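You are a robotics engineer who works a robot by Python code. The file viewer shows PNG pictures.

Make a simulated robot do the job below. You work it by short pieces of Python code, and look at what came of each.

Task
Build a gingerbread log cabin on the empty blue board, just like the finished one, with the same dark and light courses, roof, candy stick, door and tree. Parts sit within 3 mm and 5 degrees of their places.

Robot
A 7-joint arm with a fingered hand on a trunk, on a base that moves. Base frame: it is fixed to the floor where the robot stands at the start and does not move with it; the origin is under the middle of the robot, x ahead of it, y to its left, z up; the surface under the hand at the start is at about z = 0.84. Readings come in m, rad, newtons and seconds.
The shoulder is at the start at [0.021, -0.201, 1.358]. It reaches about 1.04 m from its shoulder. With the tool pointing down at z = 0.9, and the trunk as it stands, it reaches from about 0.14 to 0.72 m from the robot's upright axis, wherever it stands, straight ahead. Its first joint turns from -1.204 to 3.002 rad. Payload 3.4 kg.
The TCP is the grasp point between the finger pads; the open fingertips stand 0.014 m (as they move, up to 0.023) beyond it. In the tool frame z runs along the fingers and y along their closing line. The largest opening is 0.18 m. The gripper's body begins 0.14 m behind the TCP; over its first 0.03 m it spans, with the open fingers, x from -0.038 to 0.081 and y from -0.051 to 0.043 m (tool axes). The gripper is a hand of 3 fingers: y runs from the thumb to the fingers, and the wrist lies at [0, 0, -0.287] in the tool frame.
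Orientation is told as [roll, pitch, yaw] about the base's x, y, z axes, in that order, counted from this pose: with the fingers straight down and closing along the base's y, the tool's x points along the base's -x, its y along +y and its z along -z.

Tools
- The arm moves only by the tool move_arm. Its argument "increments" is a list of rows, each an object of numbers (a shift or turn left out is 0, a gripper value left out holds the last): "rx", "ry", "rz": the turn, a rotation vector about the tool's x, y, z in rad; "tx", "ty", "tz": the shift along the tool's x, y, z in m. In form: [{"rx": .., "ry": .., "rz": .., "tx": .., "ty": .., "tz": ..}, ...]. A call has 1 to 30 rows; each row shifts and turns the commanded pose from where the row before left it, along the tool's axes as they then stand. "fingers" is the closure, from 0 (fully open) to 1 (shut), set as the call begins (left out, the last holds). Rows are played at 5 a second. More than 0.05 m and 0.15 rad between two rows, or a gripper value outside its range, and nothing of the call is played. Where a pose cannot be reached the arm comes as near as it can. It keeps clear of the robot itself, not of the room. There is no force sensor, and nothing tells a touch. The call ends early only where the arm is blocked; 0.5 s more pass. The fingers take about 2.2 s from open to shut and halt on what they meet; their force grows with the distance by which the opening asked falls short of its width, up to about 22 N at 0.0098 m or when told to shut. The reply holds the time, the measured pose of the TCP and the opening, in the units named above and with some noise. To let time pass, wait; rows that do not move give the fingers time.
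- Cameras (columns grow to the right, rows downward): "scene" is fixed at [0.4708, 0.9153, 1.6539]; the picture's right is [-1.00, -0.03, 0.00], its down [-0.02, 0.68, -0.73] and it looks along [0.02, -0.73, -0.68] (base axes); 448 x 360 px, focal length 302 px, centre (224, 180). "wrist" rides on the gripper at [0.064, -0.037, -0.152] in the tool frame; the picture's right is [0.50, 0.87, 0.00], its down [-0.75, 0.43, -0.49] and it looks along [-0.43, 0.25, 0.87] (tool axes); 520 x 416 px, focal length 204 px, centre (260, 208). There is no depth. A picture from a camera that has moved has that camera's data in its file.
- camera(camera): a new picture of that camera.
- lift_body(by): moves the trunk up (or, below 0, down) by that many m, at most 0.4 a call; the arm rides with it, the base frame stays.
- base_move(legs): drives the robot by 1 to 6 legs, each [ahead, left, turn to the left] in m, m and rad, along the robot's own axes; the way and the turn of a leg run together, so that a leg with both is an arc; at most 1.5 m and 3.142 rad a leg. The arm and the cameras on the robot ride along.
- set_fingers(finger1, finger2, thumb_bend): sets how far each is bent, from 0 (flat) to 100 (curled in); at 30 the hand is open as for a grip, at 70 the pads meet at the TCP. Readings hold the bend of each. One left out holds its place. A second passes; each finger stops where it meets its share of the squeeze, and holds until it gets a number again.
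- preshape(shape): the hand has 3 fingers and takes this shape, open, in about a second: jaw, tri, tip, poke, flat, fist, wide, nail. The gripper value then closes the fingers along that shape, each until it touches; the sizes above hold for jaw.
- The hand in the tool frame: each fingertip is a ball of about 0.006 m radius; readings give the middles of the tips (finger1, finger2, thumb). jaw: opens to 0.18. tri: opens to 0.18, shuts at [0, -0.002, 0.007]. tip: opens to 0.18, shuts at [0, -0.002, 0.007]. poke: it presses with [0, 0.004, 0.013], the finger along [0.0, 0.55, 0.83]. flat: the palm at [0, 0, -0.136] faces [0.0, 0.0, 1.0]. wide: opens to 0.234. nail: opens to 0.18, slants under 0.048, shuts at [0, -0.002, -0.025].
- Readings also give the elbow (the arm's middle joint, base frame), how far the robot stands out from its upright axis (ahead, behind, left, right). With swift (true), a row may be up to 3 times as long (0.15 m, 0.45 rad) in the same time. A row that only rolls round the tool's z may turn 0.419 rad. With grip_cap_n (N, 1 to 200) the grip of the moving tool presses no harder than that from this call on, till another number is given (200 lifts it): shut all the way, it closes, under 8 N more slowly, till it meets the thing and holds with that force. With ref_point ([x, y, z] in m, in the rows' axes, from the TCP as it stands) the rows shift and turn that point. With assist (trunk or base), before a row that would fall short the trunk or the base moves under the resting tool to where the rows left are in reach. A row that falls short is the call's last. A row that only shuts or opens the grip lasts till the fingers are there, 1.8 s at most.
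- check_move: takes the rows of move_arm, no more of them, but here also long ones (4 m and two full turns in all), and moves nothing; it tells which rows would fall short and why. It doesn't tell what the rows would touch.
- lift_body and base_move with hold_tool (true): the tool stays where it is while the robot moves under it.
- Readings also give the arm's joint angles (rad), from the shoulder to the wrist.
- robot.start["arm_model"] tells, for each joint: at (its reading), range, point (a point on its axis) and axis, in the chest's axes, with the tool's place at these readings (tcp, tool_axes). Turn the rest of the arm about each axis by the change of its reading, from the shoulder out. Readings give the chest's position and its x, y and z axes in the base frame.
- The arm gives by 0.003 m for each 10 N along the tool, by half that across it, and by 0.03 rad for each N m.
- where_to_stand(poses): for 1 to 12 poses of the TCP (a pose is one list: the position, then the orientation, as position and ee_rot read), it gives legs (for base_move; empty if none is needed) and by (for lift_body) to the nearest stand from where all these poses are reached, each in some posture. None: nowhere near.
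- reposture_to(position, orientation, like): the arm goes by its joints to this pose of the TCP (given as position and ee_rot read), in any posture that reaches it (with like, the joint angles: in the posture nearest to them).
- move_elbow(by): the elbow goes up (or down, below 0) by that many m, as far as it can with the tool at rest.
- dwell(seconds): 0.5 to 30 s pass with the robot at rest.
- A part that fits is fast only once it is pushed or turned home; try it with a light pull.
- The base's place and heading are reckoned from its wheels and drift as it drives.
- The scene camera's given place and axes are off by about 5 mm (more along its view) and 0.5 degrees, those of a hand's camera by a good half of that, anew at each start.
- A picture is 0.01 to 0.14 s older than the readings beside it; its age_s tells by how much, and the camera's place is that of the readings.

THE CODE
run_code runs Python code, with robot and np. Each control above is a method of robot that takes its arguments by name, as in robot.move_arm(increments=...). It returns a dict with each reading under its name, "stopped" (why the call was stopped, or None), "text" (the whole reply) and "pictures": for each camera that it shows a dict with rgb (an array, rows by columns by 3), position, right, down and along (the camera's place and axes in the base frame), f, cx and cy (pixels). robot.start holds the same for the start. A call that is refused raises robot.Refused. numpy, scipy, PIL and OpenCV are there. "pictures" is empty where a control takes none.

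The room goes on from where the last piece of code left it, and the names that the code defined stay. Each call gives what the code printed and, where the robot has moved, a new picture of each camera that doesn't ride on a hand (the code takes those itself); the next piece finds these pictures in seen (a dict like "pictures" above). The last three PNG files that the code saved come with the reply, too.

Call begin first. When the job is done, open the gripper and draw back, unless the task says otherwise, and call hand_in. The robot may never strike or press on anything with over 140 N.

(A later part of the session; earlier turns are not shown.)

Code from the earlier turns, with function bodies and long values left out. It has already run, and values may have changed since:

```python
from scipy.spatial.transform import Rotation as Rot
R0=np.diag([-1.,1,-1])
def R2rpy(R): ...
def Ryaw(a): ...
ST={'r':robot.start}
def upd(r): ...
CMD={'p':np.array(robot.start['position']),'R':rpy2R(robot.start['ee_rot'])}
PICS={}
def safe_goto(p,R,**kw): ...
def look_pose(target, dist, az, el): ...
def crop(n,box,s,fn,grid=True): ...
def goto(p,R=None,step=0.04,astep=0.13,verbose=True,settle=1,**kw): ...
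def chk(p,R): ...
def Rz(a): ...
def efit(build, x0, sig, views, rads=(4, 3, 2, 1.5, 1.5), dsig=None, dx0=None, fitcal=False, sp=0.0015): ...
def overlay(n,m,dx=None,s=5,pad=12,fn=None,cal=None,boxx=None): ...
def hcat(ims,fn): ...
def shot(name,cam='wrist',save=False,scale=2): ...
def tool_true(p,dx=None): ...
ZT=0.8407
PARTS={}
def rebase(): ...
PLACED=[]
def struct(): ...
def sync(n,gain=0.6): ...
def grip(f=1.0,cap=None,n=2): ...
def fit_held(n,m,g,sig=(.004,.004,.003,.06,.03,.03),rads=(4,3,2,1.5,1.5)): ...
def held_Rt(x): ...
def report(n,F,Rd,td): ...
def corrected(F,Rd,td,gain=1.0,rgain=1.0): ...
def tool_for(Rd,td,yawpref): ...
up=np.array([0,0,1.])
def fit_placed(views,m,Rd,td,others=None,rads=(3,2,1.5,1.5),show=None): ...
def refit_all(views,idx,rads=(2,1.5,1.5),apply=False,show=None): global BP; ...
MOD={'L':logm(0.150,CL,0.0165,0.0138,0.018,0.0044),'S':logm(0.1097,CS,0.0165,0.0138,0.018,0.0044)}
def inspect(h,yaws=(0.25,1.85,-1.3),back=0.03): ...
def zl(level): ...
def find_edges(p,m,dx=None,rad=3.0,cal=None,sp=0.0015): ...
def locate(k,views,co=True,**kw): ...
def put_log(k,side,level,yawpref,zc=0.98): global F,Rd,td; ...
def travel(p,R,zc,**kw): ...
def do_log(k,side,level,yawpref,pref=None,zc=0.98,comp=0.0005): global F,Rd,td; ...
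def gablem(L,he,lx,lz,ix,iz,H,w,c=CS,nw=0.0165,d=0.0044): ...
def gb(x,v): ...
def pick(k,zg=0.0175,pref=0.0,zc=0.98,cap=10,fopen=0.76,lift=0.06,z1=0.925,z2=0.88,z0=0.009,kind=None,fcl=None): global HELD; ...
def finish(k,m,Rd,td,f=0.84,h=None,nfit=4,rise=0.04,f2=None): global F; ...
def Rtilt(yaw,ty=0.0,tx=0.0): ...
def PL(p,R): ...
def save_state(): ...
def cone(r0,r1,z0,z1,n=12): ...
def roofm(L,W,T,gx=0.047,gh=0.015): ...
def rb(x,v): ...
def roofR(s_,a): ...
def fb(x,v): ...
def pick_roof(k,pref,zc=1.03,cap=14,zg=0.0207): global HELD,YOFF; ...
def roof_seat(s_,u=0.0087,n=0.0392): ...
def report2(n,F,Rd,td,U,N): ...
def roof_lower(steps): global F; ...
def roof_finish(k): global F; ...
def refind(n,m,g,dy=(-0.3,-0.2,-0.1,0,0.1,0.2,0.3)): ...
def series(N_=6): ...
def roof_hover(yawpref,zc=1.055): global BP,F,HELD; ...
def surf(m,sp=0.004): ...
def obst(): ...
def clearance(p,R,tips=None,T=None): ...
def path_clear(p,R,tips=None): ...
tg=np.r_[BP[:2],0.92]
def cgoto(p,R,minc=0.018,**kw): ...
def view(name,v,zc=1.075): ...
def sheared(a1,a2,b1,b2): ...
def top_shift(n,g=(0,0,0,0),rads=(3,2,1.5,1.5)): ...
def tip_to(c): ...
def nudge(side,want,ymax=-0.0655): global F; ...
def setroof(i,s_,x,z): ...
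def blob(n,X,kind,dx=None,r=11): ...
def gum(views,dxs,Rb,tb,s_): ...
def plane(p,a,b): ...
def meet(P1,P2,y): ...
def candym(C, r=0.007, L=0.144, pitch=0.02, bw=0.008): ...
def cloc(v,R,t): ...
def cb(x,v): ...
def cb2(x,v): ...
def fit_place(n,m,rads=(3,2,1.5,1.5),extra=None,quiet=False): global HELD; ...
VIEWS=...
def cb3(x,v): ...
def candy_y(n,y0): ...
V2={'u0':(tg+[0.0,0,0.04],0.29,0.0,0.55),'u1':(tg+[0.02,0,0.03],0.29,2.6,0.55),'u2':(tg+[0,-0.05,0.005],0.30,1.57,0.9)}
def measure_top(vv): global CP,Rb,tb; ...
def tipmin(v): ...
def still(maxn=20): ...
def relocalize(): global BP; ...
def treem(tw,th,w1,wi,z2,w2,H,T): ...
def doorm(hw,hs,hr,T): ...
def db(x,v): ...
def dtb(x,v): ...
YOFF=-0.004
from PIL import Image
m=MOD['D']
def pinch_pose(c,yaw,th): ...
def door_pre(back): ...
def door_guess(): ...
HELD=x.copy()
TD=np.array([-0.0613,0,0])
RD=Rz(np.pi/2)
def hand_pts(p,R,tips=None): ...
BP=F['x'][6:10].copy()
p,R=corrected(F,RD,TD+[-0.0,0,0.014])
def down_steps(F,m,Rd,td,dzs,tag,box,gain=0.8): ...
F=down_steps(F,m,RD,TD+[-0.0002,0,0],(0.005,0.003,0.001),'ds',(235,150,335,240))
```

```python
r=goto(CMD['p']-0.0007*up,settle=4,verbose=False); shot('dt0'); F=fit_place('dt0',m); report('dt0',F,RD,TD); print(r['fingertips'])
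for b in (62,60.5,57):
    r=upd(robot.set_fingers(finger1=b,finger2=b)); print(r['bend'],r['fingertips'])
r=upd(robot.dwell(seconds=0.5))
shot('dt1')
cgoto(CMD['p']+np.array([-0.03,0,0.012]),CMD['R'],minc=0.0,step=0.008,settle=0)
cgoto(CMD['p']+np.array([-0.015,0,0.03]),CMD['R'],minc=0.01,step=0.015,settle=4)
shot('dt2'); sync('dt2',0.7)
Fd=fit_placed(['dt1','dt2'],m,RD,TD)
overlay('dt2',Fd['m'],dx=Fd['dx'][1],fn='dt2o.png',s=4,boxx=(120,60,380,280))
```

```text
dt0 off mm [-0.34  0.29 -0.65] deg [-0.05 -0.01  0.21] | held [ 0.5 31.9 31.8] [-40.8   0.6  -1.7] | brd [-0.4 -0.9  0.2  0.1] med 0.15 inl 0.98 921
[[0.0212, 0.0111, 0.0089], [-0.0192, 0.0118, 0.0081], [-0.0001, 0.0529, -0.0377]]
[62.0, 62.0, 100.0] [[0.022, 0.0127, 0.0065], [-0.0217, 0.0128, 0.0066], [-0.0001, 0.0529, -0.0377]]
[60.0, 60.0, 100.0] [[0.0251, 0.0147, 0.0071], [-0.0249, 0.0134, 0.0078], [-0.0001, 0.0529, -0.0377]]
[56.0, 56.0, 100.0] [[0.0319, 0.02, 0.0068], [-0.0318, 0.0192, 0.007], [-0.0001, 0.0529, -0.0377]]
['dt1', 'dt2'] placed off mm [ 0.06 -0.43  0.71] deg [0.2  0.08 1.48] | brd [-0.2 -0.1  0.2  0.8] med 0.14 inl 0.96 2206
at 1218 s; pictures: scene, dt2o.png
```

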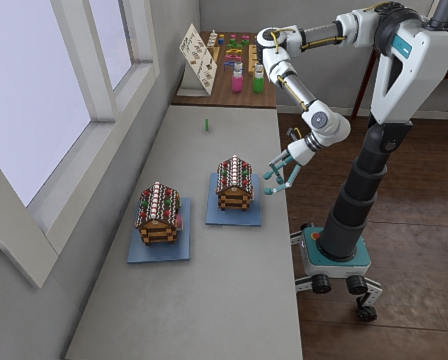

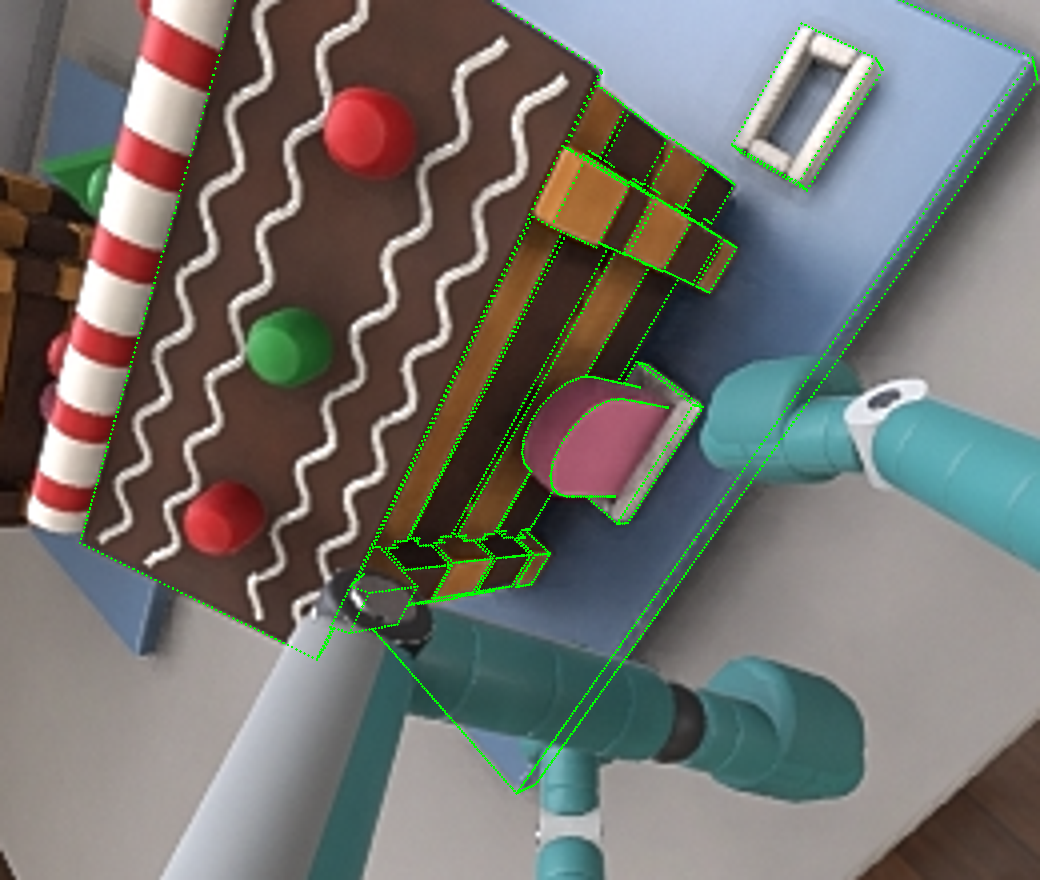

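```python
PLACED.append(('D',m,Fd['R'],Fd['t']*[1,1,0])); OB=obst()
cgoto(np.array([0.36,0.0,0.98]),CMD['R'],step=0.03,settle=0)
cgoto(np.array([0.46,-0.15,1.0]),Rtilt(np.pi/2,-0.2),step=0.03,settle=0)
r=upd(robot.preshape(shape='jaw')); r=upd(robot.dwell(seconds=3)); print(r['bend'],r['fingertips'],r['shape'])
r=grip(0.6,n=4); print(r['bend'],r['fingertips'],r['width'])
mT=MOD['T']; V=mT.V; print((V[V[:,1]>0]*1000).round(1))
TT=np.array([-0.0524,-0.0984,0]); RT=Rz(np.pi/2)
Rb,tb=Rz(BP[3]),BP[:3]
tips_c=[[0.0049,0.0057,0.0063],[-0.0044,0.0059,0.0052],[0,-0.0139,0.0068]]
tips_o=[[0.02,0.012,0.007],[-0.02,0.012,0.007],[0,-0.025,0.007]]
CT=np.array([0,YOFF,0.0065])
for tx in (0,15,20,30):
    R=Rtilt(np.pi/2,0,np.radians(tx))
    p=Rb@(TT+[0,0,0.028])+tb-R@CT
    pt_=np.r_[PARTS['T'][:2],ZT+0.028]-R@CT
    print(tx,R[:,2].round(2),'clear closed',clearance(p,R,tips_c).round(4),'open',clearance(p,R,tips_o).round(4),chk(p,R)[:22],'| pick',chk(pt_,R)[:100])
```

```text
[30.0, 30.0, 26.0] [[0.0849, 0.0496, 0.0071], [-0.0831, 0.0478, 0.0064], [0.0004, -0.0978, 0.0086]] jaw
[54.0, 54.0, 54.0] [[0.0361, 0.0207, 0.0068], [-0.0362, 0.0208, 0.0064], [0.0004, -0.042, 0.0075]] 0.0714
[[  9.5   5.6   0. ]
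 [  9.5   5.6  11.7]
 [ 23.5   5.6  11.7]
 [ 10.3   5.6  31.8]
 [ 17.4   5.6  31.8]
 [  0.    5.6  60.6]
 [-17.4   5.6  31.8]
 [-10.3   5.6  31.8]
 [-23.5   5.6  11.7]
 [ -9.5   5.6  11.7]
 [ -9.5   5.6   0. ]]
0 [ 0.  0. -1.] clear closed 0.0043 open 0.0079 every row is in reach
 | pick every row is in reach
fingertips at the last pose, as now bent (base frame): [[0.574, -0.345, 0.868]
15 [ 0.    0.26 -0.97] clear closed 0.0112 open 0.0079 every row is in reach
 | pick every row is in reach
fingertips at the last pose, as now bent (base frame): [[0.574, -0.344, 0.859]
20 [ 0.    0.34 -0.94] clear closed 0.0116 open 0.008 every row is in reach
 | pick every row is in reach
fingertips at the last pose, as now bent (base frame): [[0.574, -0.342, 0.856]
30 [ 0.    0.5  -0.87] clear closed 0.0122 open 0.0049 every row is in reach
 | pick every row is in reach
fingertips at the last pose, as now bent (base frame): [[0.574, -0.34, 0.85],
at 1229 s; pictures: scene
```

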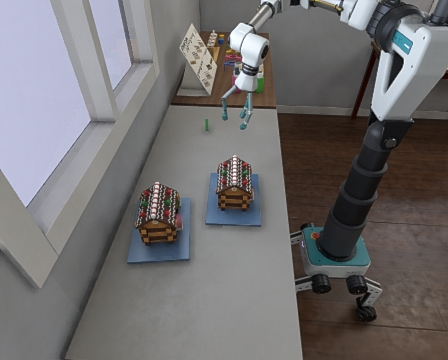

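```python
print(ST['r']['elbow'],ST['r']['joint angles'])
m=mT; TX=np.radians(20); ZG=0.026
def tree_pre(back):
    P=PARTS['T']; R=Rz(P[2]-np.pi/2)@Rtilt(np.pi/2,0,TX)
    return np.r_[P[:2],ZT+ZG]-R@CT-R[:,2]*back,R
p,R=tree_pre(0.085); print(p)
r=safe_goto(np.r_[p[:2],1.0],R,settle=0); r=safe_goto(p,R,settle=4,step=0.02); print(r['elbow'],r['joint angles'])
shot('tp0'); sync('tp0',0.9); F=locate('T',['tp0'],z=ZT,kind='green')
overlay('tp0',F['m'],s=5,fn='tp0o.png',pad=40)
```

```text
[0.2441, -0.4447, 1.4093] [1.775, 0.855, -2.021, 1.876, -1.721, 1.147, 1.056]
[ 0.596  -0.3395  0.9527]
at [ 0.5947 -0.3398  0.9994] err mm [-1.3 -0.3 -0.6] rot err [-0.    0.05 -0.02] w 0.0714
at [ 0.5949 -0.3408  0.9524] err mm [-1.1 -1.3 -0.3] rot err [-0.    0.05 -0.02] w 0.0714
[0.2483, -0.4412, 1.3147] [1.447, 0.853, -1.852, 0.805, -1.007, 1.286, -0.188]
T [ 0.6002 -0.3075  0.841   1.5885] shift [0.7 0.6 0.8] med 0.12 inl 0.99 142
at 1234 s; pictures: scene, tp0o.png
```

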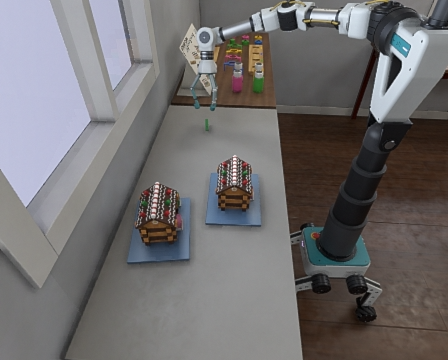

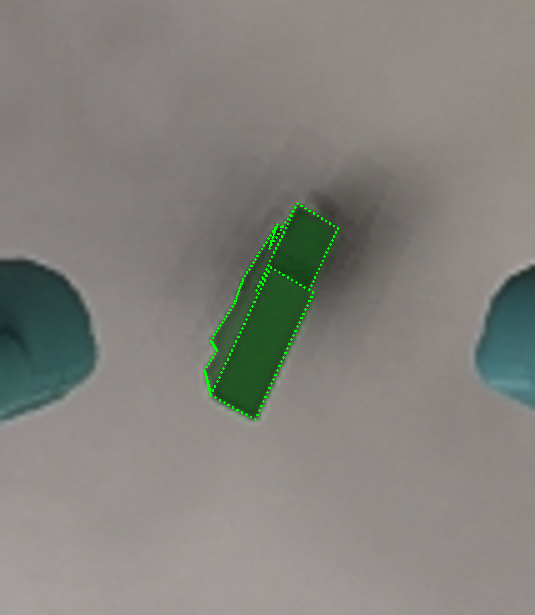

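```python
p,R=tree_pre(0.04); r=safe_goto(p,R,settle=3,step=0.015,fingers=0.68); print(r['fingertips'])
shot('tp1'); sync('tp1',0.7); F=locate('T',['tp1'],z=ZT,kind='green'); assert F['inl']>0.8
p,R=tree_pre(0.0); r=safe_goto(p,R,settle=3,step=0.008)
shot('tp2')
def part_guess(n,k):
    pt,Rt=tool_true(PICS[n]); P=PARTS[k]
    Rl=Rt.T@Rz(P[2]); tl=Rt.T@(np.r_[P[:2],ZT]-pt)
    c=[Rot.from_matrix(Rl@Rz(a)@R0.T).as_rotvec() for a in(0,np.pi)]
    return np.r_[tl,min(c,key=np.linalg.norm)]
g=part_guess('tp2','T'); print(g)
F=fit_held('tp2',m,g,sig=(.003,.003,.002,.01,.01,.02))
Rh,th=held_Rt(F['x']); cp_=th+Rh@[0,0,ZG]; print('grip point in tool',cp_*1000)
overlay('tp2',F['m'],s=5,fn='tp2o.png',boxx=(190,120,350,270))
```

```text
at [ 0.5962 -0.3226  0.9099] err mm [-0.3  0.8 -0.5] rot err [ 0.17  0.06 -0.06] w 0.0567
[[0.031, 0.017, 0.008], [-0.0301, 0.017, 0.0079], [-0.0001, -0.0351, 0.0069]]
T [ 0.6004 -0.3088  0.8414  1.6068] shift [ 0.2 -1.3 18.4] med 0.17 inl 0.96 155
at [ 0.598  -0.3117  0.8715] err mm [ 1.5 -0.6 -1.3] rot err [ 0.18 -0.26 -0.2 ] w 0.0567
[ 0.0102 -0.0021  0.0304 -0.0054  0.3533 -0.0014]
tp2 held [ 9.26 -3.43 29.47] [-0.08 20.27  0.55] sd [0.44 0.23 0.9 ] [0.26 0.41 0.42] med 0.12 inl 0.99 162
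grip point in tool [ 0.2498 -3.5042  5.0808]
at 1237 s; pictures: scene, tp2o.png
```

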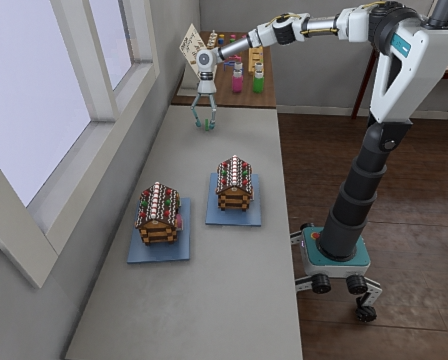

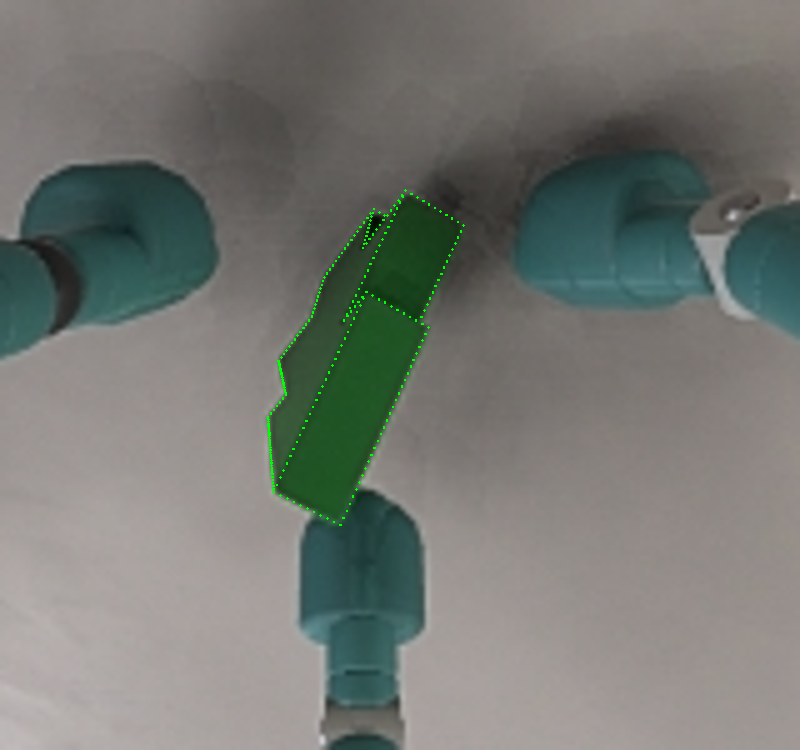

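```python
x=F['x'].copy()
r=grip(0.85,8,n=2); print(r['fingertips'])
r=grip(0.965,8,n=3); r=upd(robot.dwell(seconds=0.7)); print(r['width'],r['fingertips'])
shot('tp3'); F=fit_held('tp3',m,x,sig=(.003,.003,.002,.06,.03,.04),rads=(5,4,3,2,1.5)); x=F['x'].copy(); i1=overlay('tp3',F['m'],s=5,boxx=(200,130,330,260))
r=goto(CMD['p']+0.01*up,step=0.003,settle=4,verbose=False); print(r['width'],r['fingertips'])
shot('tp4'); F=fit_held('tp4',m,x,sig=(.003,.003,.002,.06,.03,.04),rads=(5,4,3,2,1.5)); x=F['x'].copy(); i2=overlay('tp4',F['m'],s=5,boxx=(200,130,330,260))
hcat([i1,i2],'tp4o.png')
```

```text
[[0.0126, 0.0061, 0.0059], [-0.0129, 0.0066, 0.006], [-0.0004, -0.0183, 0.0066]]
0.0141 [[0.0047, 0.0068, 0.0059], [-0.0056, 0.0062, 0.0061], [0.0001, -0.0152, 0.0072]]
tp3 held [ 9.3  -4.23 28.07] [-3.75 20.37 -0.81] sd [0.67 0.33 1.1 ] [0.45 1.03 0.56] med 0.12 inl 0.92 142
0.0141 [[0.0047, 0.0068, 0.0059], [-0.0056, 0.0062, 0.0061], [0.0001, -0.0152, 0.0072]]
tp4 held [ 9.12 -4.14 27.78] [-4.06 19.97 -0.99] sd [0.6  0.29 1.12] [0.4  1.05 0.5 ] med 0.14 inl 0.94 129
at 1242 s; pictures: scene, tp4o.png
```

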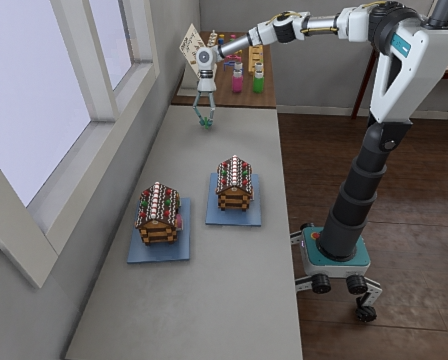

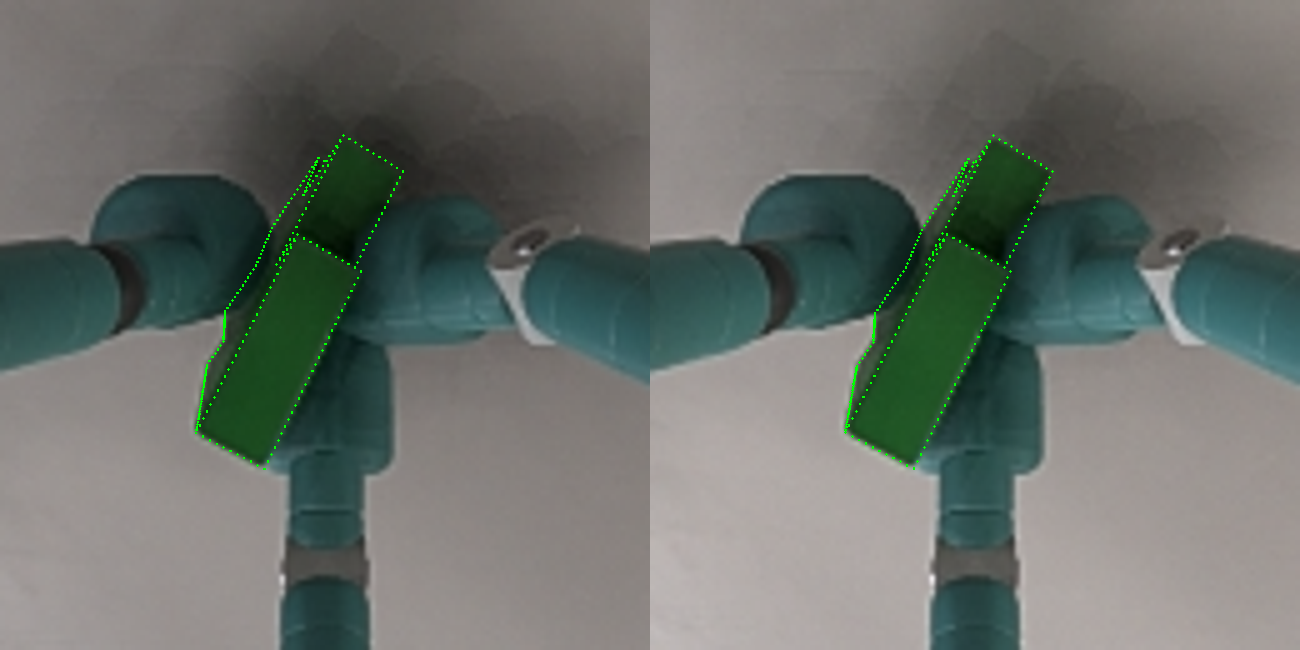

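```python
HELD=x.copy()
for off in ([0,-0.04,0.03],[0,-0.015,0.016],[0,0,0.013],[0,0,0]):
    p,R=tool_for(RT,TT+off,np.pi/2); P_,rad_=hand_pts(p,R); d_=OB.query(P_)[0]-rad_
    print(off,p.round(4),np.degrees(R2rpy(R)).round(1),'clear',[d_[i:i+16].min().round(4) for i in(0,16,32,48)],chk(p,R)[:22])
p,R=tool_for(RT,TT+[0,-0.04,0.03],np.pi/2)
goto(np.r_[CMD['p'][:2],p[2]],step=0.012,settle=0,verbose=False)
cgoto(np.array([p[0]+0.02,-0.08,p[2]]),R,step=0.025,settle=0)
r=cgoto(p,R,step=0.015,settle=4); print(r['width'],r['fingertips'],r['elbow'],r['joint angles'])
print(still())
shot('tq0'); sync('tq0',0.9); F=fit_place('tq0',m,rads=(7,5,3,2,1.5,1.5)); report('tq0',F,RT,TT)
overlay('tq0',F['m'],fn='tq0o.png',s=3,boxx=(80,100,440,416))
```

```text
[0, -0.04, 0.03] [0.4072 0.0096 0.9141] [ -4.1 -20.   89.3] clear [np.float64(0.0454), np.float64(0.0399), np.float64(0.045), np.float64(0.0985)] every row is in reach

[0, -0.015, 0.016] [0.4074 0.0346 0.9001] [ -4.1 -20.   89.3] clear [np.float64(0.0238), np.float64(0.0192), np.float64(0.0256), np.float64(0.0722)] every row is in reach

[0, 0, 0.013] [0.4075 0.0496 0.8971] [ -4.1 -20.   89.3] clear [np.float64(0.0207), np.float64(0.013), np.float64(0.0154), np.float64(0.0599)] every row is in reach

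[0, 0, 0] [0.4075 0.0496 0.8841] [ -4.1 -20.   89.3] clear [np.float64(0.0077), np.float64(0.0111), np.float64(0.0096), np.float64(0.0522)] every row is in reach

0.0138 [[0.0055, 0.0069, 0.0052], [-0.0052, 0.0053, 0.0049], [0.0001, -0.0152, 0.0072]] [0.2871, -0.392, 1.3347] [1.527, 0.691, -2.002, 1.805, -1.634, 0.789, 1.127]
2
tq0 off mm [  1.5  -41.66  28.22] deg [ 0.11  0.55 -0.08] | held [ 9. -4. 28.] [-4.6 19.9 -0.3] | brd [ 1.2  1.  -0.6 -3.6] med 0.17 inl 0.91 944
at 1251 s; pictures: scene, tq0o.png
```

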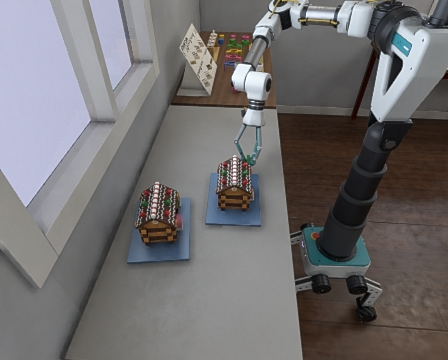

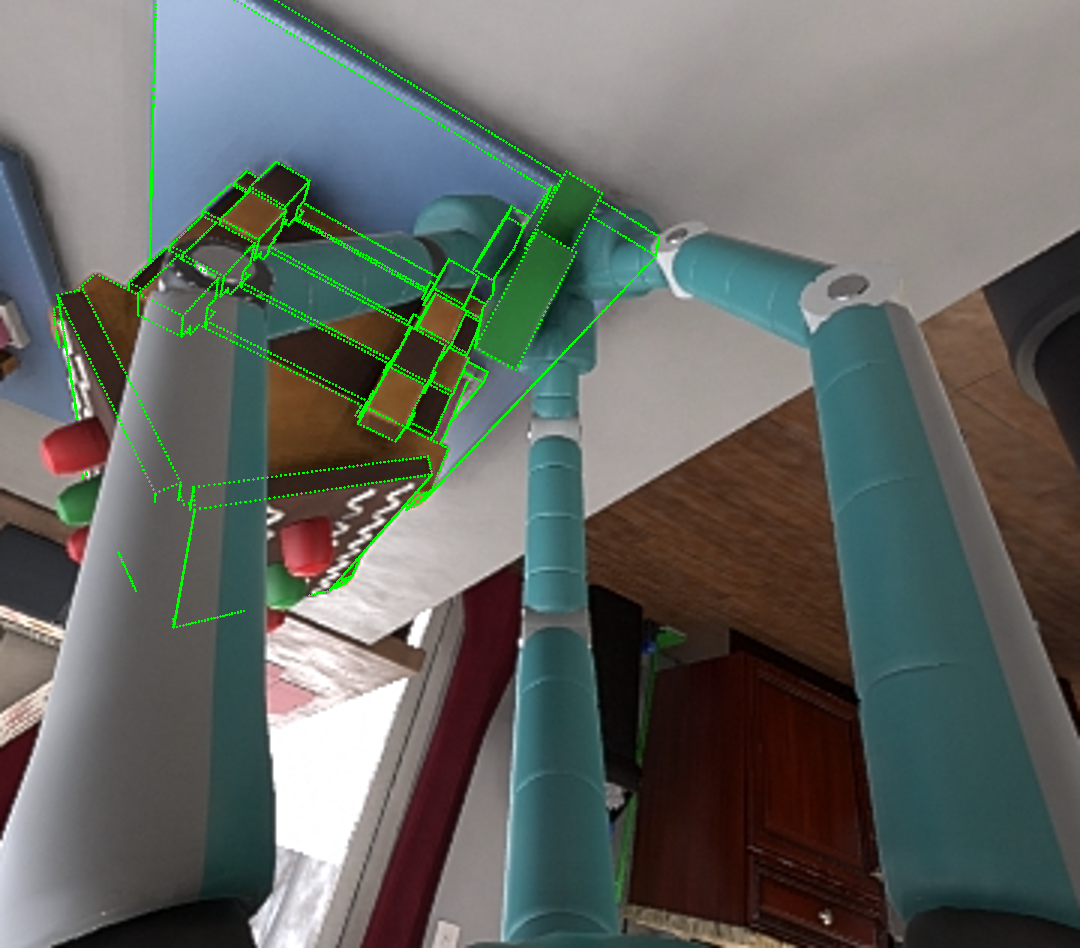

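```python
BP=F['x'][6:10].copy(); OB=obst()
p,R=corrected(F,RT,TT+[0,-0.016,0.017]); cgoto(p,R,minc=0.012,step=0.01,settle=3)
shot('tq1'); sync('tq1'); F=fit_place('tq1',m,rads=(4,3,2,1.5,1.5)); report('tq1',F,RT,TT); BP=F['x'][6:10].copy()
p,R=corrected(F,RT,TT+[0,0,0.014]); cgoto(p,R,minc=0.005,step=0.005,settle=3)
shot('tq2'); F=fit_place('tq2',m,rads=(3,2,1.5,1.5)); report('tq2',F,RT,TT)
hcat([overlay('tq2',F['m'],s=5,boxx=(200,110,340,260)),crop('tq2',(200,110,340,260),5,None,False)],'tq2o.png')
shot('tq2s','scene'); crop('tq2s',(200,110,320,230),7,'tq2s.png',False)
```

```text
tq1 off mm [  0.   -14.74  17.34] deg [0.23 0.   0.51] | held [ 8.8 -4.  28.1] [-4.6 19.8 -0.6] | brd [-1.3 -0.3  0.7 -5.3] med 0.18 inl 0.87 1023
tq2 off mm [ 0.07 -0.46 13.58] deg [-0.57  0.01 -0.13] | held [ 9.  -4.1 27.9] [-4.7 20.  -0.6] | brd [-0.   0.  -0.8  2.8] med 0.19 inl 0.87 1097
at 1254 s; pictures: scene, tq2o.png, tq2s.png
```

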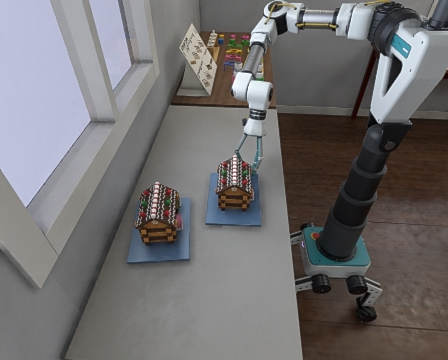

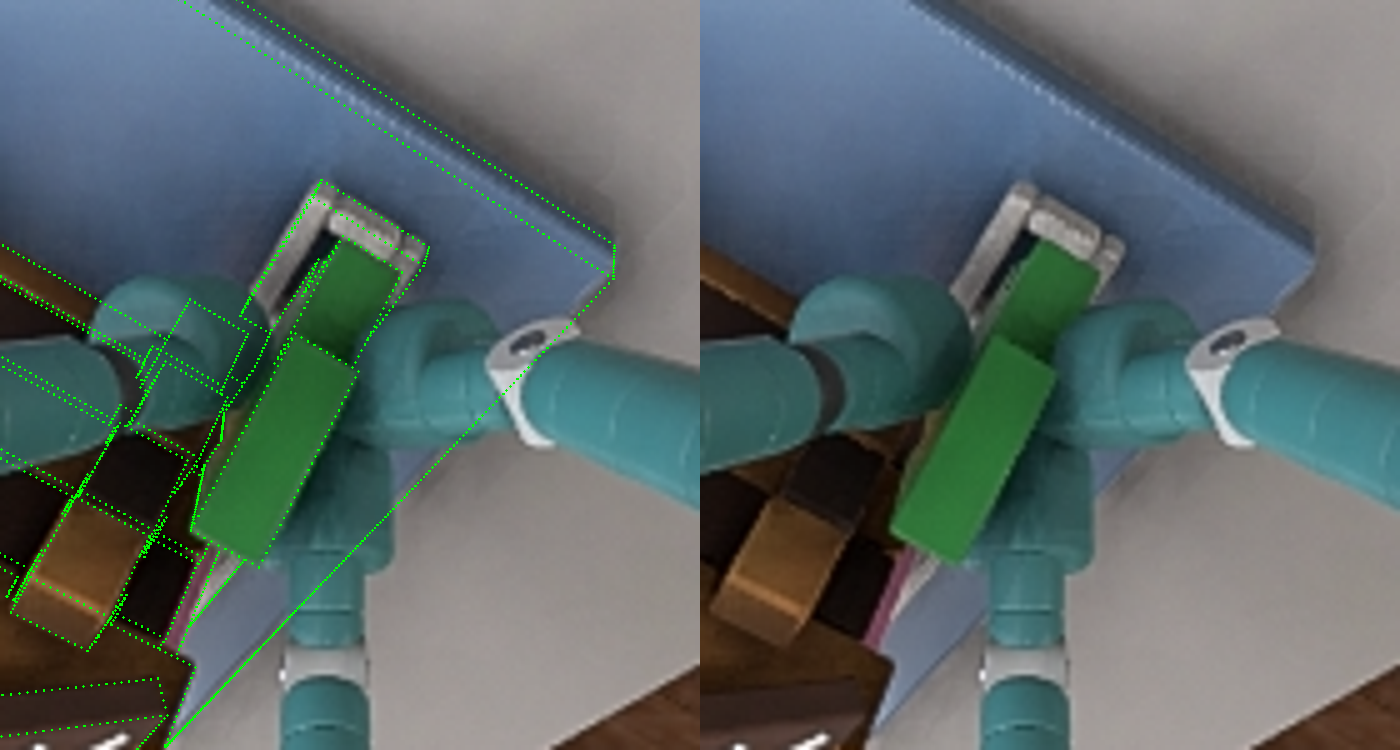

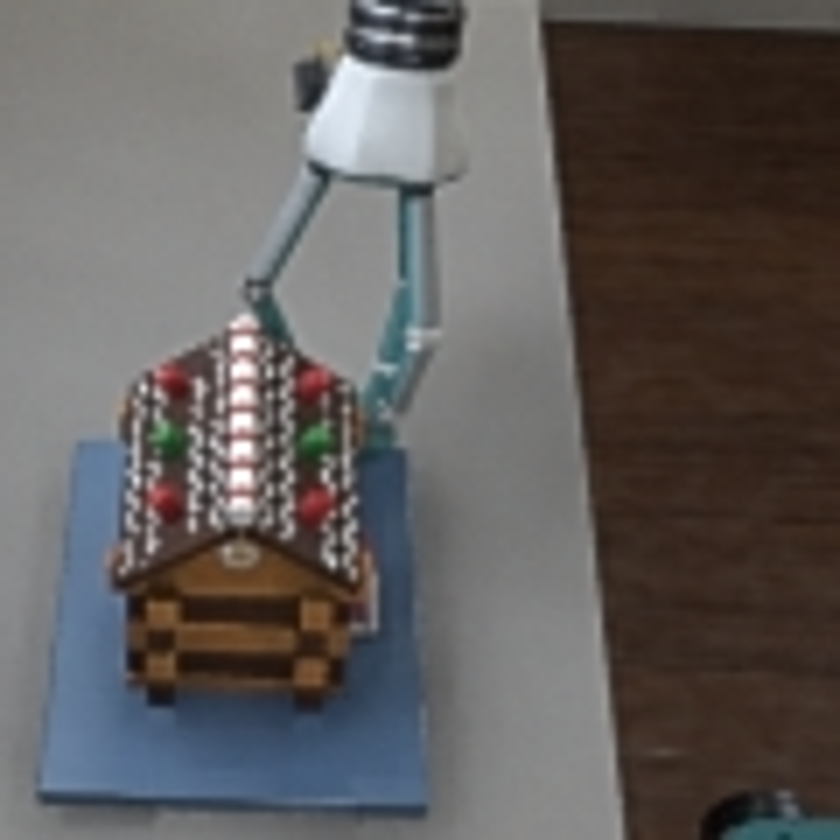

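```python
TT2=TT+[0,-0.0003,0]
F=down_steps(F,m,RT,TT2,(0.0105,0.009,0.007,0.005),'tr',(225,130,315,235))
```

```text
dz10.5 off mm [ 0.1  -0.32 10.27] deg [-0.42  0.18 -0.65] | held [ 9.  -4.1 27.7] [-4.6 20.  -0.3] | brd [ 0.3 -1.2 -0.5  6.7] med 0.18 inl 0.84 1120
     [[0.0055, 0.0069, 0.0052], [-0.0052, 0.0053, 0.0049], [0.0001, -0.0152, 0.0072]]
dz9.0 off mm [ 0.74 -0.02  9.34] deg [ 0.07  0.04 -0.31] | held [ 9.  -4.  27.4] [-4.8 20.  -0.4] | brd [ 1.1 -0.3 -0.7  3.8] med 0.18 inl 0.9 1116
     [[0.0055, 0.0069, 0.0052], [-0.0052, 0.0053, 0.0049], [0.0001, -0.0152, 0.0072]]
dz7.0 off mm [ 0.33 -0.28  7.11] deg [ 0.29 -0.5  -0.35] | held [ 9.  -4.3 27.4] [-4.2 19.8 -0.3] | brd [ 0.1 -0.  -0.3  2.5] med 0.18 inl 0.9 1101
     [[0.0055, 0.0069, 0.0052], [-0.0052, 0.0053, 0.0049], [0.0001, -0.0152, 0.0072]]
dz5.0 off mm [0.16 0.02 4.37] deg [ 0.38 -0.39 -0.91] | held [ 9.1 -4.4 27.4] [-4.3 19.8 -0. ] | brd [-1.   0.2 -0.6  8.9] med 0.18 inl 0.88 1086
     [[0.0055, 0.0069, 0.0052], [-0.0052, 0.0053, 0.0049], [0.0001, -0.0152, 0.0072]]
at 1258 s; pictures: scene, tr_strip.png
```

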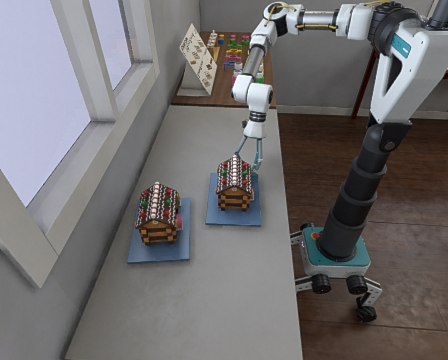

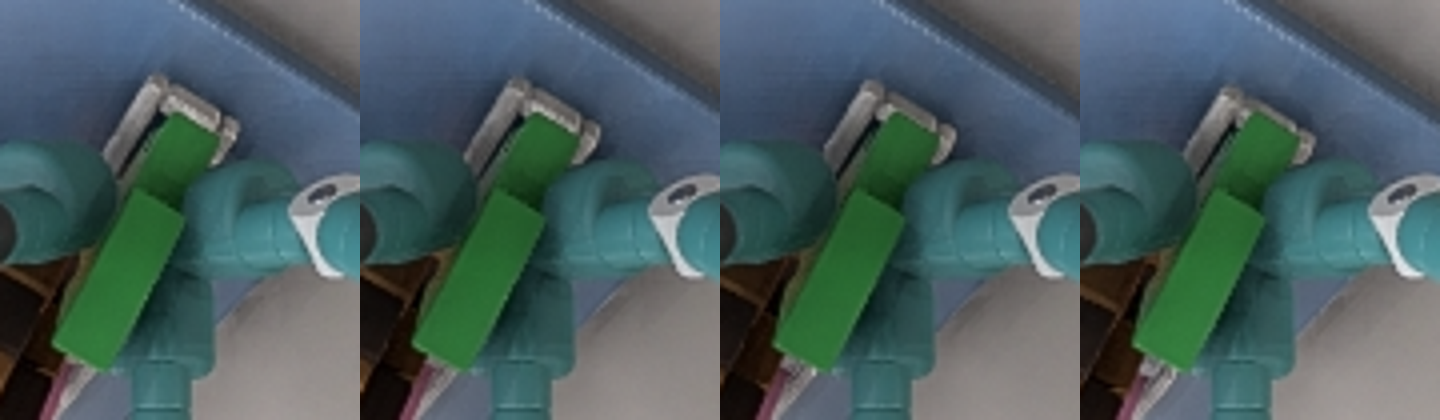

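```python
F=down_steps(F,m,RT,TT2,(0.0027,0.0008),'ts',(225,130,315,235))
P_,rad_=hand_pts(CMD['p'],CMD['R'],[[0.0126,0.0061,0.006],[-0.0129,0.0066,0.006],[0,-0.0183,0.0066]]); d_=OB.query(P_)[0]-rad_; print([d_[i:i+16].min().round(4) for i in(0,16,32,48)])
P_,rad_=hand_pts(CMD['p'],CMD['R'],tips_o); d_=OB.query(P_)[0]-rad_; print([d_[i:i+16].min().round(4) for i in(0,16,32,48)])
```

```text
dz2.7 off mm [ 0.21 -0.85  3.86] deg [ 0.08 -1.42 -0.05] | held [ 9.  -4.7 27.3] [-3.3 19.6 -0.3] | brd [ 0.4 -0.3 -0.1  1.8] med 0.18 inl 0.88 1088
     [[0.0055, 0.0069, 0.0052], [-0.0042, 0.0045, 0.0048], [0.0001, -0.0152, 0.0072]]
dz0.8 off mm [ 0.28 -0.12  1.37] deg [-0.12 -0.76  0.13] | held [ 8.9 -4.9 27.1] [-3.1 19.7 -0. ] | brd [-0.4 -0.5 -0.4  1. ] med 0.19 inl 0.88 1076
     [[0.0047, 0.0053, 0.0055], [-0.0042, 0.0045, 0.0048], [0.0001, -0.0152, 0.0072]]
[np.float64(0.0062), np.float64(0.0143), np.float64(0.0112), np.float64(0.0527)]
[np.float64(0.0052), np.float64(0.0135), np.float64(0.012), np.float64(0.0527)]
at 1261 s; pictures: scene, ts_strip.png
```

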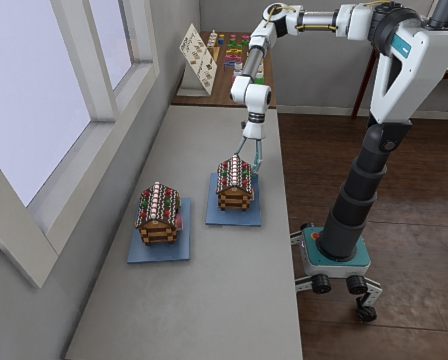

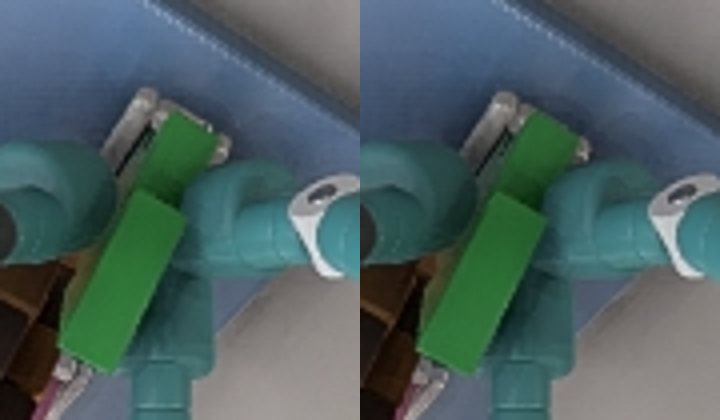

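```python
r=goto(CMD['p']-0.0007*up,settle=4,verbose=False); shot('tu0'); F=fit_place('tu0',m); report('tu0',F,RT,TT); print(r['fingertips'])
for f in (0.93,0.89,0.84,0.76): r=grip(f,n=2); print(r['width'],r['fingertips'])
r=upd(robot.dwell(seconds=0.5))
shot('tu1')
zt_=CMD['R'][:,2]
cgoto(CMD['p']-0.02*zt_,CMD['R'],minc=0.0,step=0.006,settle=0)
cgoto(CMD['p']-0.04*zt_,CMD['R'],minc=0.005,step=0.012,settle=4)
shot('tu2'); sync('tu2',0.7)
Ft=fit_placed(['tu1','tu2'],m,RT,TT)
hcat([overlay('tu2',Ft['m'],dx=Ft['dx'][1],s=5,boxx=(180,110,330,270)),crop('tu2',(180,110,330,270),5,None,False)],'tu2o.png')
```

```text
tu0 off mm [ 0.65 -0.29  1.19] deg [-0.35 -0.62  0.22] | held [ 8.9 -4.9 27.1] [-3.2 20.   0. ] | brd [-0.3 -0.5 -0.4 -1. ] med 0.18 inl 0.87 1063
[[0.0047, 0.0053, 0.0055], [-0.0042, 0.0045, 0.0048], [0.0001, -0.0152, 0.0072]]
0.0146 [[0.0041, 0.006, 0.0055], [-0.0055, 0.0057, 0.0066], [0.0001, -0.0152, 0.0072]]
0.0183 [[0.0076, 0.0067, 0.0052], [-0.0083, 0.0069, 0.0065], [-0.0008, -0.0176, 0.0068]]
0.0288 [[0.018, 0.01, 0.0065], [-0.0169, 0.0099, 0.0066], [0.0002, -0.0213, 0.0068]]
0.0437 [[0.0238, 0.0139, 0.007], [-0.0236, 0.014, 0.0072], [-0.0002, -0.0281, 0.0073]]
['tu1', 'tu2'] placed off mm [-0.09 -1.01  1.05] deg [-0.59 -0.15 -0.37] | brd [ 1.  -0.6 -0.6  6.3] med 0.17 inl 0.9 2376
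at 1269 s; pictures: scene, tu2o.png
```

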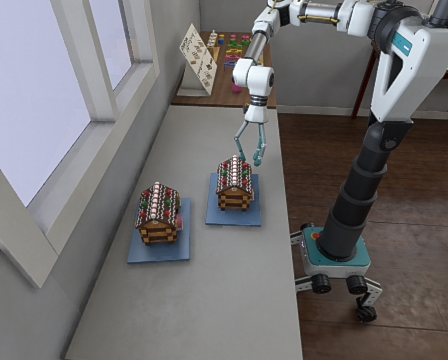

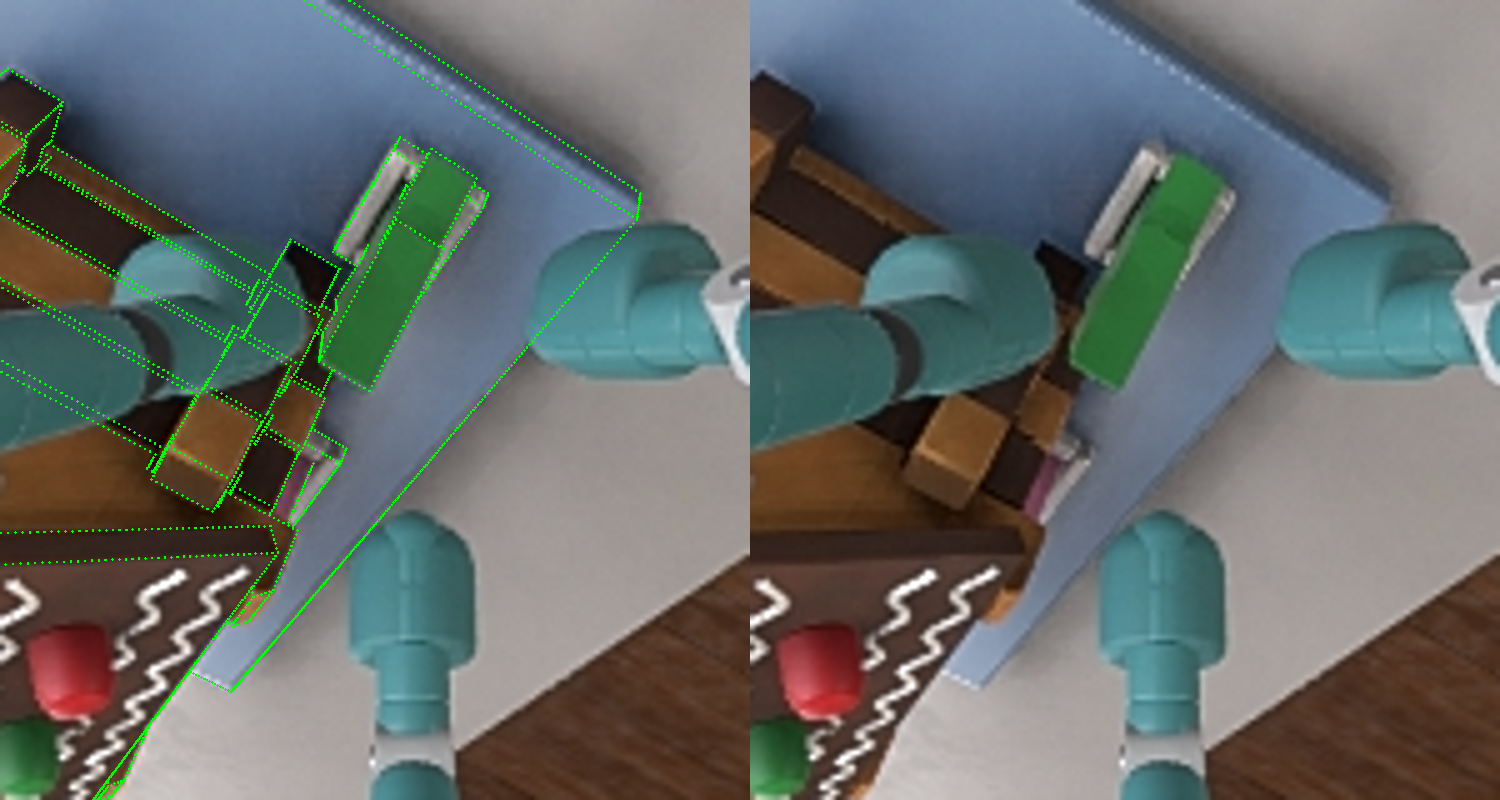

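```python
PLACED.append(('T',mT,Ft['R'],Ft['t']*[1,1,0])); OB=obst(); save_state()
print(V2,VIEWS,tg)
cgoto(CMD['p']+np.array([0,-0.04,0.08]),CMD['R'],minc=0.01,step=0.02,settle=0)
cgoto(np.array([0.42,-0.05,1.08]),Ryaw(np.pi/2),step=0.03,settle=2,fingers=0.0)
r=upd(robot.dwell(seconds=1.5)); print(r['elbow'],r['fingertips'])
c0=BP[:3]+[0,0,0.05]
cand={'f_front':(c0+[-0.05,-0.03,-0.01],0.25,0.0,np.radians(55)),'f_fr':(c0+[-0.04,-0.04,0],0.25,np.radians(45),np.radians(50)),'f_fl':(c0+[-0.04,0.0,0],0.25,np.radians(-40),np.radians(50))}
for k,v in list(cand.items())+list(V2.items()):
    p,R=look_pose(*v); print(k,p.round(3),np.degrees(R2rpy(R)).round(0),round(clearance(p,R),3),chk(p,R)[:110].replace('\n',' '))
```

```text
{'u0': (array([0.4656, 0.1503, 0.96  ]), 0.29, 0.0, 0.55), 'u1': (array([0.4856, 0.1503, 0.95  ]), 0.29, 2.6, 0.55), 'u2': (array([0.4656, 0.1003, 0.925 ]), 0.3, 1.57, 0.9)} {'v3': (array([0.4656, 0.2003, 0.925 ]), 0.3, -1.57, 0.8), 'v4': (array([0.4456, 0.1803, 0.925 ]), 0.3, -0.7, 0.8), 'v0': (array([0.4656, 0.1003, 0.925 ]), 0.3, 1.57, 0.9), 'v2': (array([0.4856, 0.1203, 0.925 ]), 0.3, 2.3, 0.85)} [0.4656 0.1503 0.92  ]
[0.2885, -0.3677, 1.4488] [[0.0843, 0.0493, 0.0079], [-0.0837, 0.0477, 0.0065], [-0.0003, -0.0971, 0.008]]
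f_front [0.344 0.119 0.933] [ 13. -22. -33.] -0.003 would fall short: row 8 (row 8: joint 5, 6, 7 at its end (1 is at the shoulder); short by 0.02 m and 0.192 rad
f_fr [0.378 0.06  0.95 ] [ 11. -18.  13.] -0.0 every row is in reach fingertips at the last pose, as now bent (base frame): [[0.288, 0.09, 0.924], [0.444, 0.
f_fl [0.374 0.193 0.95 ] [ 11. -18. -72.] -0.001 would fall short: row 7, 8, 9, 10 (row 7: joint 6, 7 at its end (1 is at the shoulder); short by 0.02 m and 0.
u0 [0.393 0.15  1.058] [  1.  -2. -30.] 0.06 every row is in reach fingertips at the last pose, as now bent (base frame): [[0.345, 0.235, 1.047], [0.49, 0.
u1 [0.548 0.113 1.048] [  1.  -2. 119.] 0.046 every row is in reach fingertips at the last pose, as now bent (base frame): [[0.544, 0.016, 1.038], [0.464, 0
u2 [ 0.465 -0.009  0.998] [ 11. -19.  58.] 0.03 every row is in reach fingertips at the last pose, as now bent (base frame): [[0.38, -0.051, 0.972], [0.465, 0
at 1274 s; pictures: scene
```

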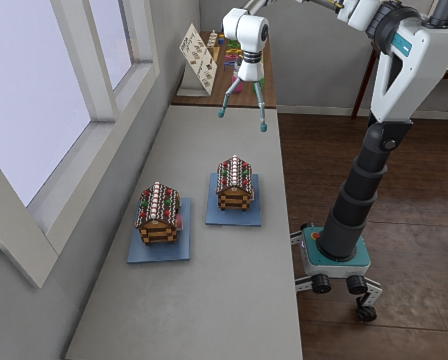

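```python
upd(robot.move_elbow(by=-0.08)); rebase()
cand={'z_s':(np.array([0.45,0.09,0.915]),0.32,1.57,0.9),'z_fr':(np.array([0.43,0.11,0.915]),0.32,0.7,0.85),'z_f':(np.array([0.43,0.13,0.925]),0.31,0.1,0.8),'z_fl':(np.array([0.4456,0.1803,0.925]),0.32,-0.7,0.8),'z_n':(np.array([0.4656,0.2003,0.925]),0.32,-1.57,0.8),'z_b':V2['u1']}
for k,v in cand.items():
    p,R=look_pose(*v); print(k,p.round(3),np.degrees(R2rpy(R)).round(0),round(clearance(p,R),3),chk(p,R)[:90].replace('\n',' '))
done=[]
for k in ['z_b','z_s','z_fr','z_f','z_fl']:
    try: view(k,cand[k]); done.append(k); print(k,'ok',ST['r']['elbow'])
    except Exception as e: print(k,'skip',str(e)[:200])
ims=[Image.fromarray(PICS[k]['rgb']).rotate(180) for k in done]
hcat(ims[:3],'z_strip1.png'); 
if len(ims)>3: hcat(ims[3:],'z_strip2.png')
```

```text
z_s [ 0.45  -0.035  1.001] [ 11. -19.  58.] 0.04 every row is in reach fingertips at the last pose, as now bent (base frame): [[0.363, -0.0
z_fr [0.338 0.032 1.007] [ 10. -17.   9.] 0.051 every row is in reach fingertips at the last pose, as now bent (base frame): [[0.248, 0.06
z_f [0.322 0.119 1.016] [  8. -14. -25.] 0.056 would fall short: row 6, 7 (row 6: joint 6, 7 at its end (1 is at the shoulder); short by 
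z_fl [0.357 0.255 1.023] [  8. -14. -71.] 0.056 would fall short: row 7, 8, 9, 10 (row 7: joint 3, 7 at its end (1 is at the shoulder); sh
z_n [0.466 0.316 1.023] [   8.  -14. -121.] 0.044 would fall short: row 8, 9 (row 8: joint 2 at its end (1 is at the shoulder); short by 0.0
z_b [0.548 0.113 1.048] [  1.  -2. 119.] 0.045 every row is in reach fingertips at the last pose, as now bent (base frame): [[0.543, 0.01
z_b ok [0.3557, -0.1911, 1.3497]
z_s ok [0.2488, -0.4323, 1.2959]
z_fr ok [0.2965, -0.3769, 1.3172]
z_f skip would fall short: row 2, 3 (row 2: joint 6, 7 at its end (1 is at the shoulder); short by 0.029 m and 0.209 rad; another posture of the arm reaches the last pose; with assist the robot looks for a pla
z_fl skip would fall short: row 1, 2, 3, 4, 5 (row 1: joint 6, 7 at its end (1 is at the shoulder); short by 0.01 m and 0.07 rad; another posture of the arm reaches the last pose; with assist the robot looks fo
at 1290 s; pictures: scene, z_strip1.png
```

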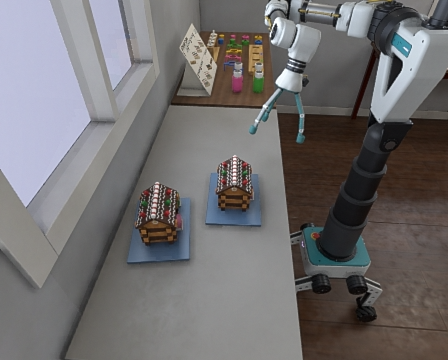

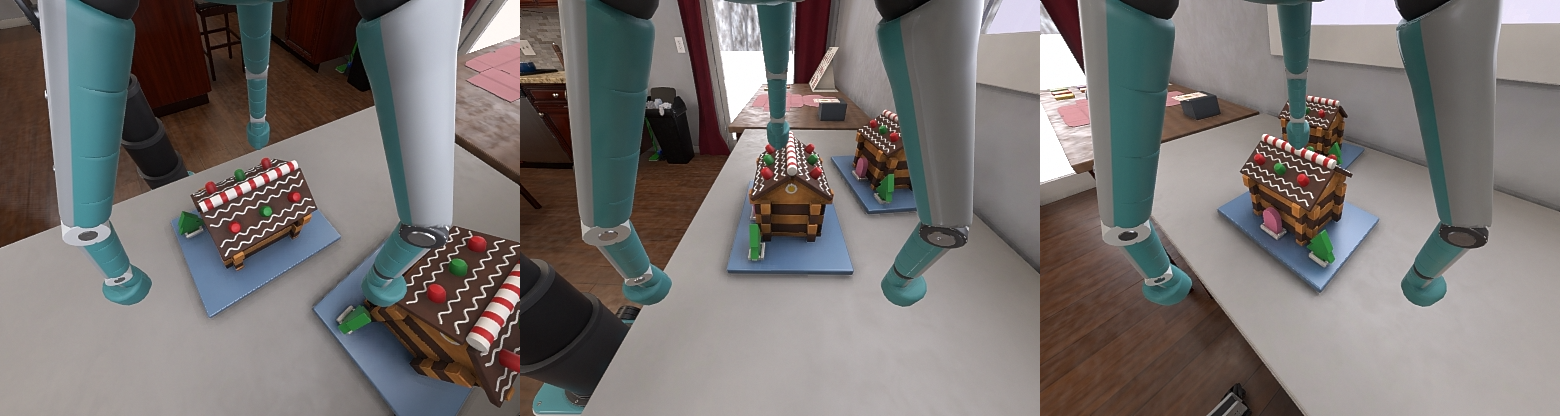

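```python
vv=['z_b','z_s','z_fr']
S=struct(); F0=efit(lambda x,v:S.tf(Rz(x[3]),x[:3]),BP,[.005,.005,.002,.03],vv,rads=(4,3,2,1.5),dsig=(0.0006,0.001)); print(F0['x'],F0['med'],F0['inl']); BP=F0['x'].copy()
Fdt=refit_all(vv,[19,20],rads=(2,1.5,1.5))
Fa,Fc=measure_top(vv)
Fl=refit_all(vv,list(range(14)),rads=(1.5,1.2))
ims=[overlay(v,Fdt['m'],dx=Fdt['dx'][i],s=4).rotate(180) for i,v in enumerate(vv)]
hcat(ims,'z_ov.png')
hcat([crop('z_fr',(170,110,360,330),4,None,False).rotate(180),crop('z_s',(100,130,330,320),4,None,False).rotate(180)],'z_raw.png')
```

```text
[ 0.4663  0.1489  0.8546 -0.0098] 0.13646903353648845 0.9453154875717017
board [-0.  -0.   0.1  2. ] med 0.12 inl 0.96
  D at [-61.03  -0.55   0.23] chg [ 0.21 -0.12  0.23] deg [-0.07  0.06  0.3 ] yaw 91.78
  T at [-52.9  -98.04  -0.34] chg [-0.42  1.38 -0.34] deg [-0.11  0.29 -0.04] yaw 89.59
board [ 0.1  0.5 -0.6 -2.2] med 0.12 inl 0.97
  G1 at [ 0.26 55.64 78.62] chg [-0.11  0.18 -0.28] deg [-0.04  0.21 -0.02] yaw 0.25
  G2 at [  0.97 -54.9   78.92] chg [ 0.26 -0.51  0.02] deg [-0.06  0.04  0.46] yaw 0.61
  R1 at [ 31.11   0.44 105.91] chg [ 0.13 -0.08  0.61] deg [ 0.13 -0.11  0.11] yaw 90.19
  R2 at [-30.17  -0.94 105.72] chg [-0.47 -0.51  0.42] deg [ 0.12 -0.08  0.2 ] yaw 90.5
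candy [  0.809   -0.1483 130.9113   1.3109   6.3253] 0.17293814411665112 0.9127272727272727
board [-0.  -0.1  0.4 -0.2] med 0.11 inl 0.97
  LD3 at [37.27 -0.69  9.65] chg [-0.3  -0.   -0.15] deg [ 0.02 -0.11 -0.26] yaw 89.56
  LD4 at [-37.43  -0.86   9.53] chg [-0.32 -0.36 -0.27] deg [ 0.02  0.06 -0.07] yaw 89.69
  SD1 at [ 0.38 54.55 19.58] chg [ 0.01 -0.31 -0.02] deg [-0.01  0.08 -0.02] yaw -0.52
  SD2 at [ -0.62 -55.86  19.9 ] chg [-0.83 -0.11  0.3 ] deg [-0.25  0.08  0.28] yaw -0.15
  LL4 at [37.06 -0.65 29.19] chg [-0.    0.01 -0.21] deg [ 0.22 -0.24 -0.03] yaw 89.41
  LL3 at [-37.79  -0.28  29.39] chg [ 0.21 -0.32 -0.01] deg [0.06 0.1  0.21] yaw 89.36
  SL2 at [ 0.39 54.8  39.19] chg [-0.05 -0.57 -0.01] deg [-0.06  0.   -0.11] yaw -0.22
  SL1 at [ -0.58 -55.51  39.2 ] chg [ 0.4 -0.2  0. ] deg [-0.34  0.25  0.21] yaw 0.13
  LD2 at [37.28  0.41 49.1 ] chg [0.09 0.2  0.1 ] deg [-0.1   0.08  0.18] yaw 89.9
  LD1 at [-37.01   0.08  49.16] chg [-0.11 -0.41  0.16] deg [-0.26  0.26  0.26] yaw 89.89
  SD3 at [-0.04 55.54 58.82] chg [ 0.03 -0.    0.02] deg [-0.03 -0.03  0.01] yaw -0.22
  SD4 at [ -0.47 -54.76  58.89] chg [0.03 0.13 0.09] deg [-0.43  0.11  0.57] yaw 0.63
  LL1 at [37.29  0.5  68.52] chg [ 0.01  0.22 -0.08] deg [ 0.21  0.04 -0.1 ] yaw 90.23
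  LL2 at [-37.29   0.11  68.78] chg [-0.03 -0.45  0.18] deg [-0.59  0.01  0.12] yaw 90.3
at 1290 s; pictures: z_raw.png
```

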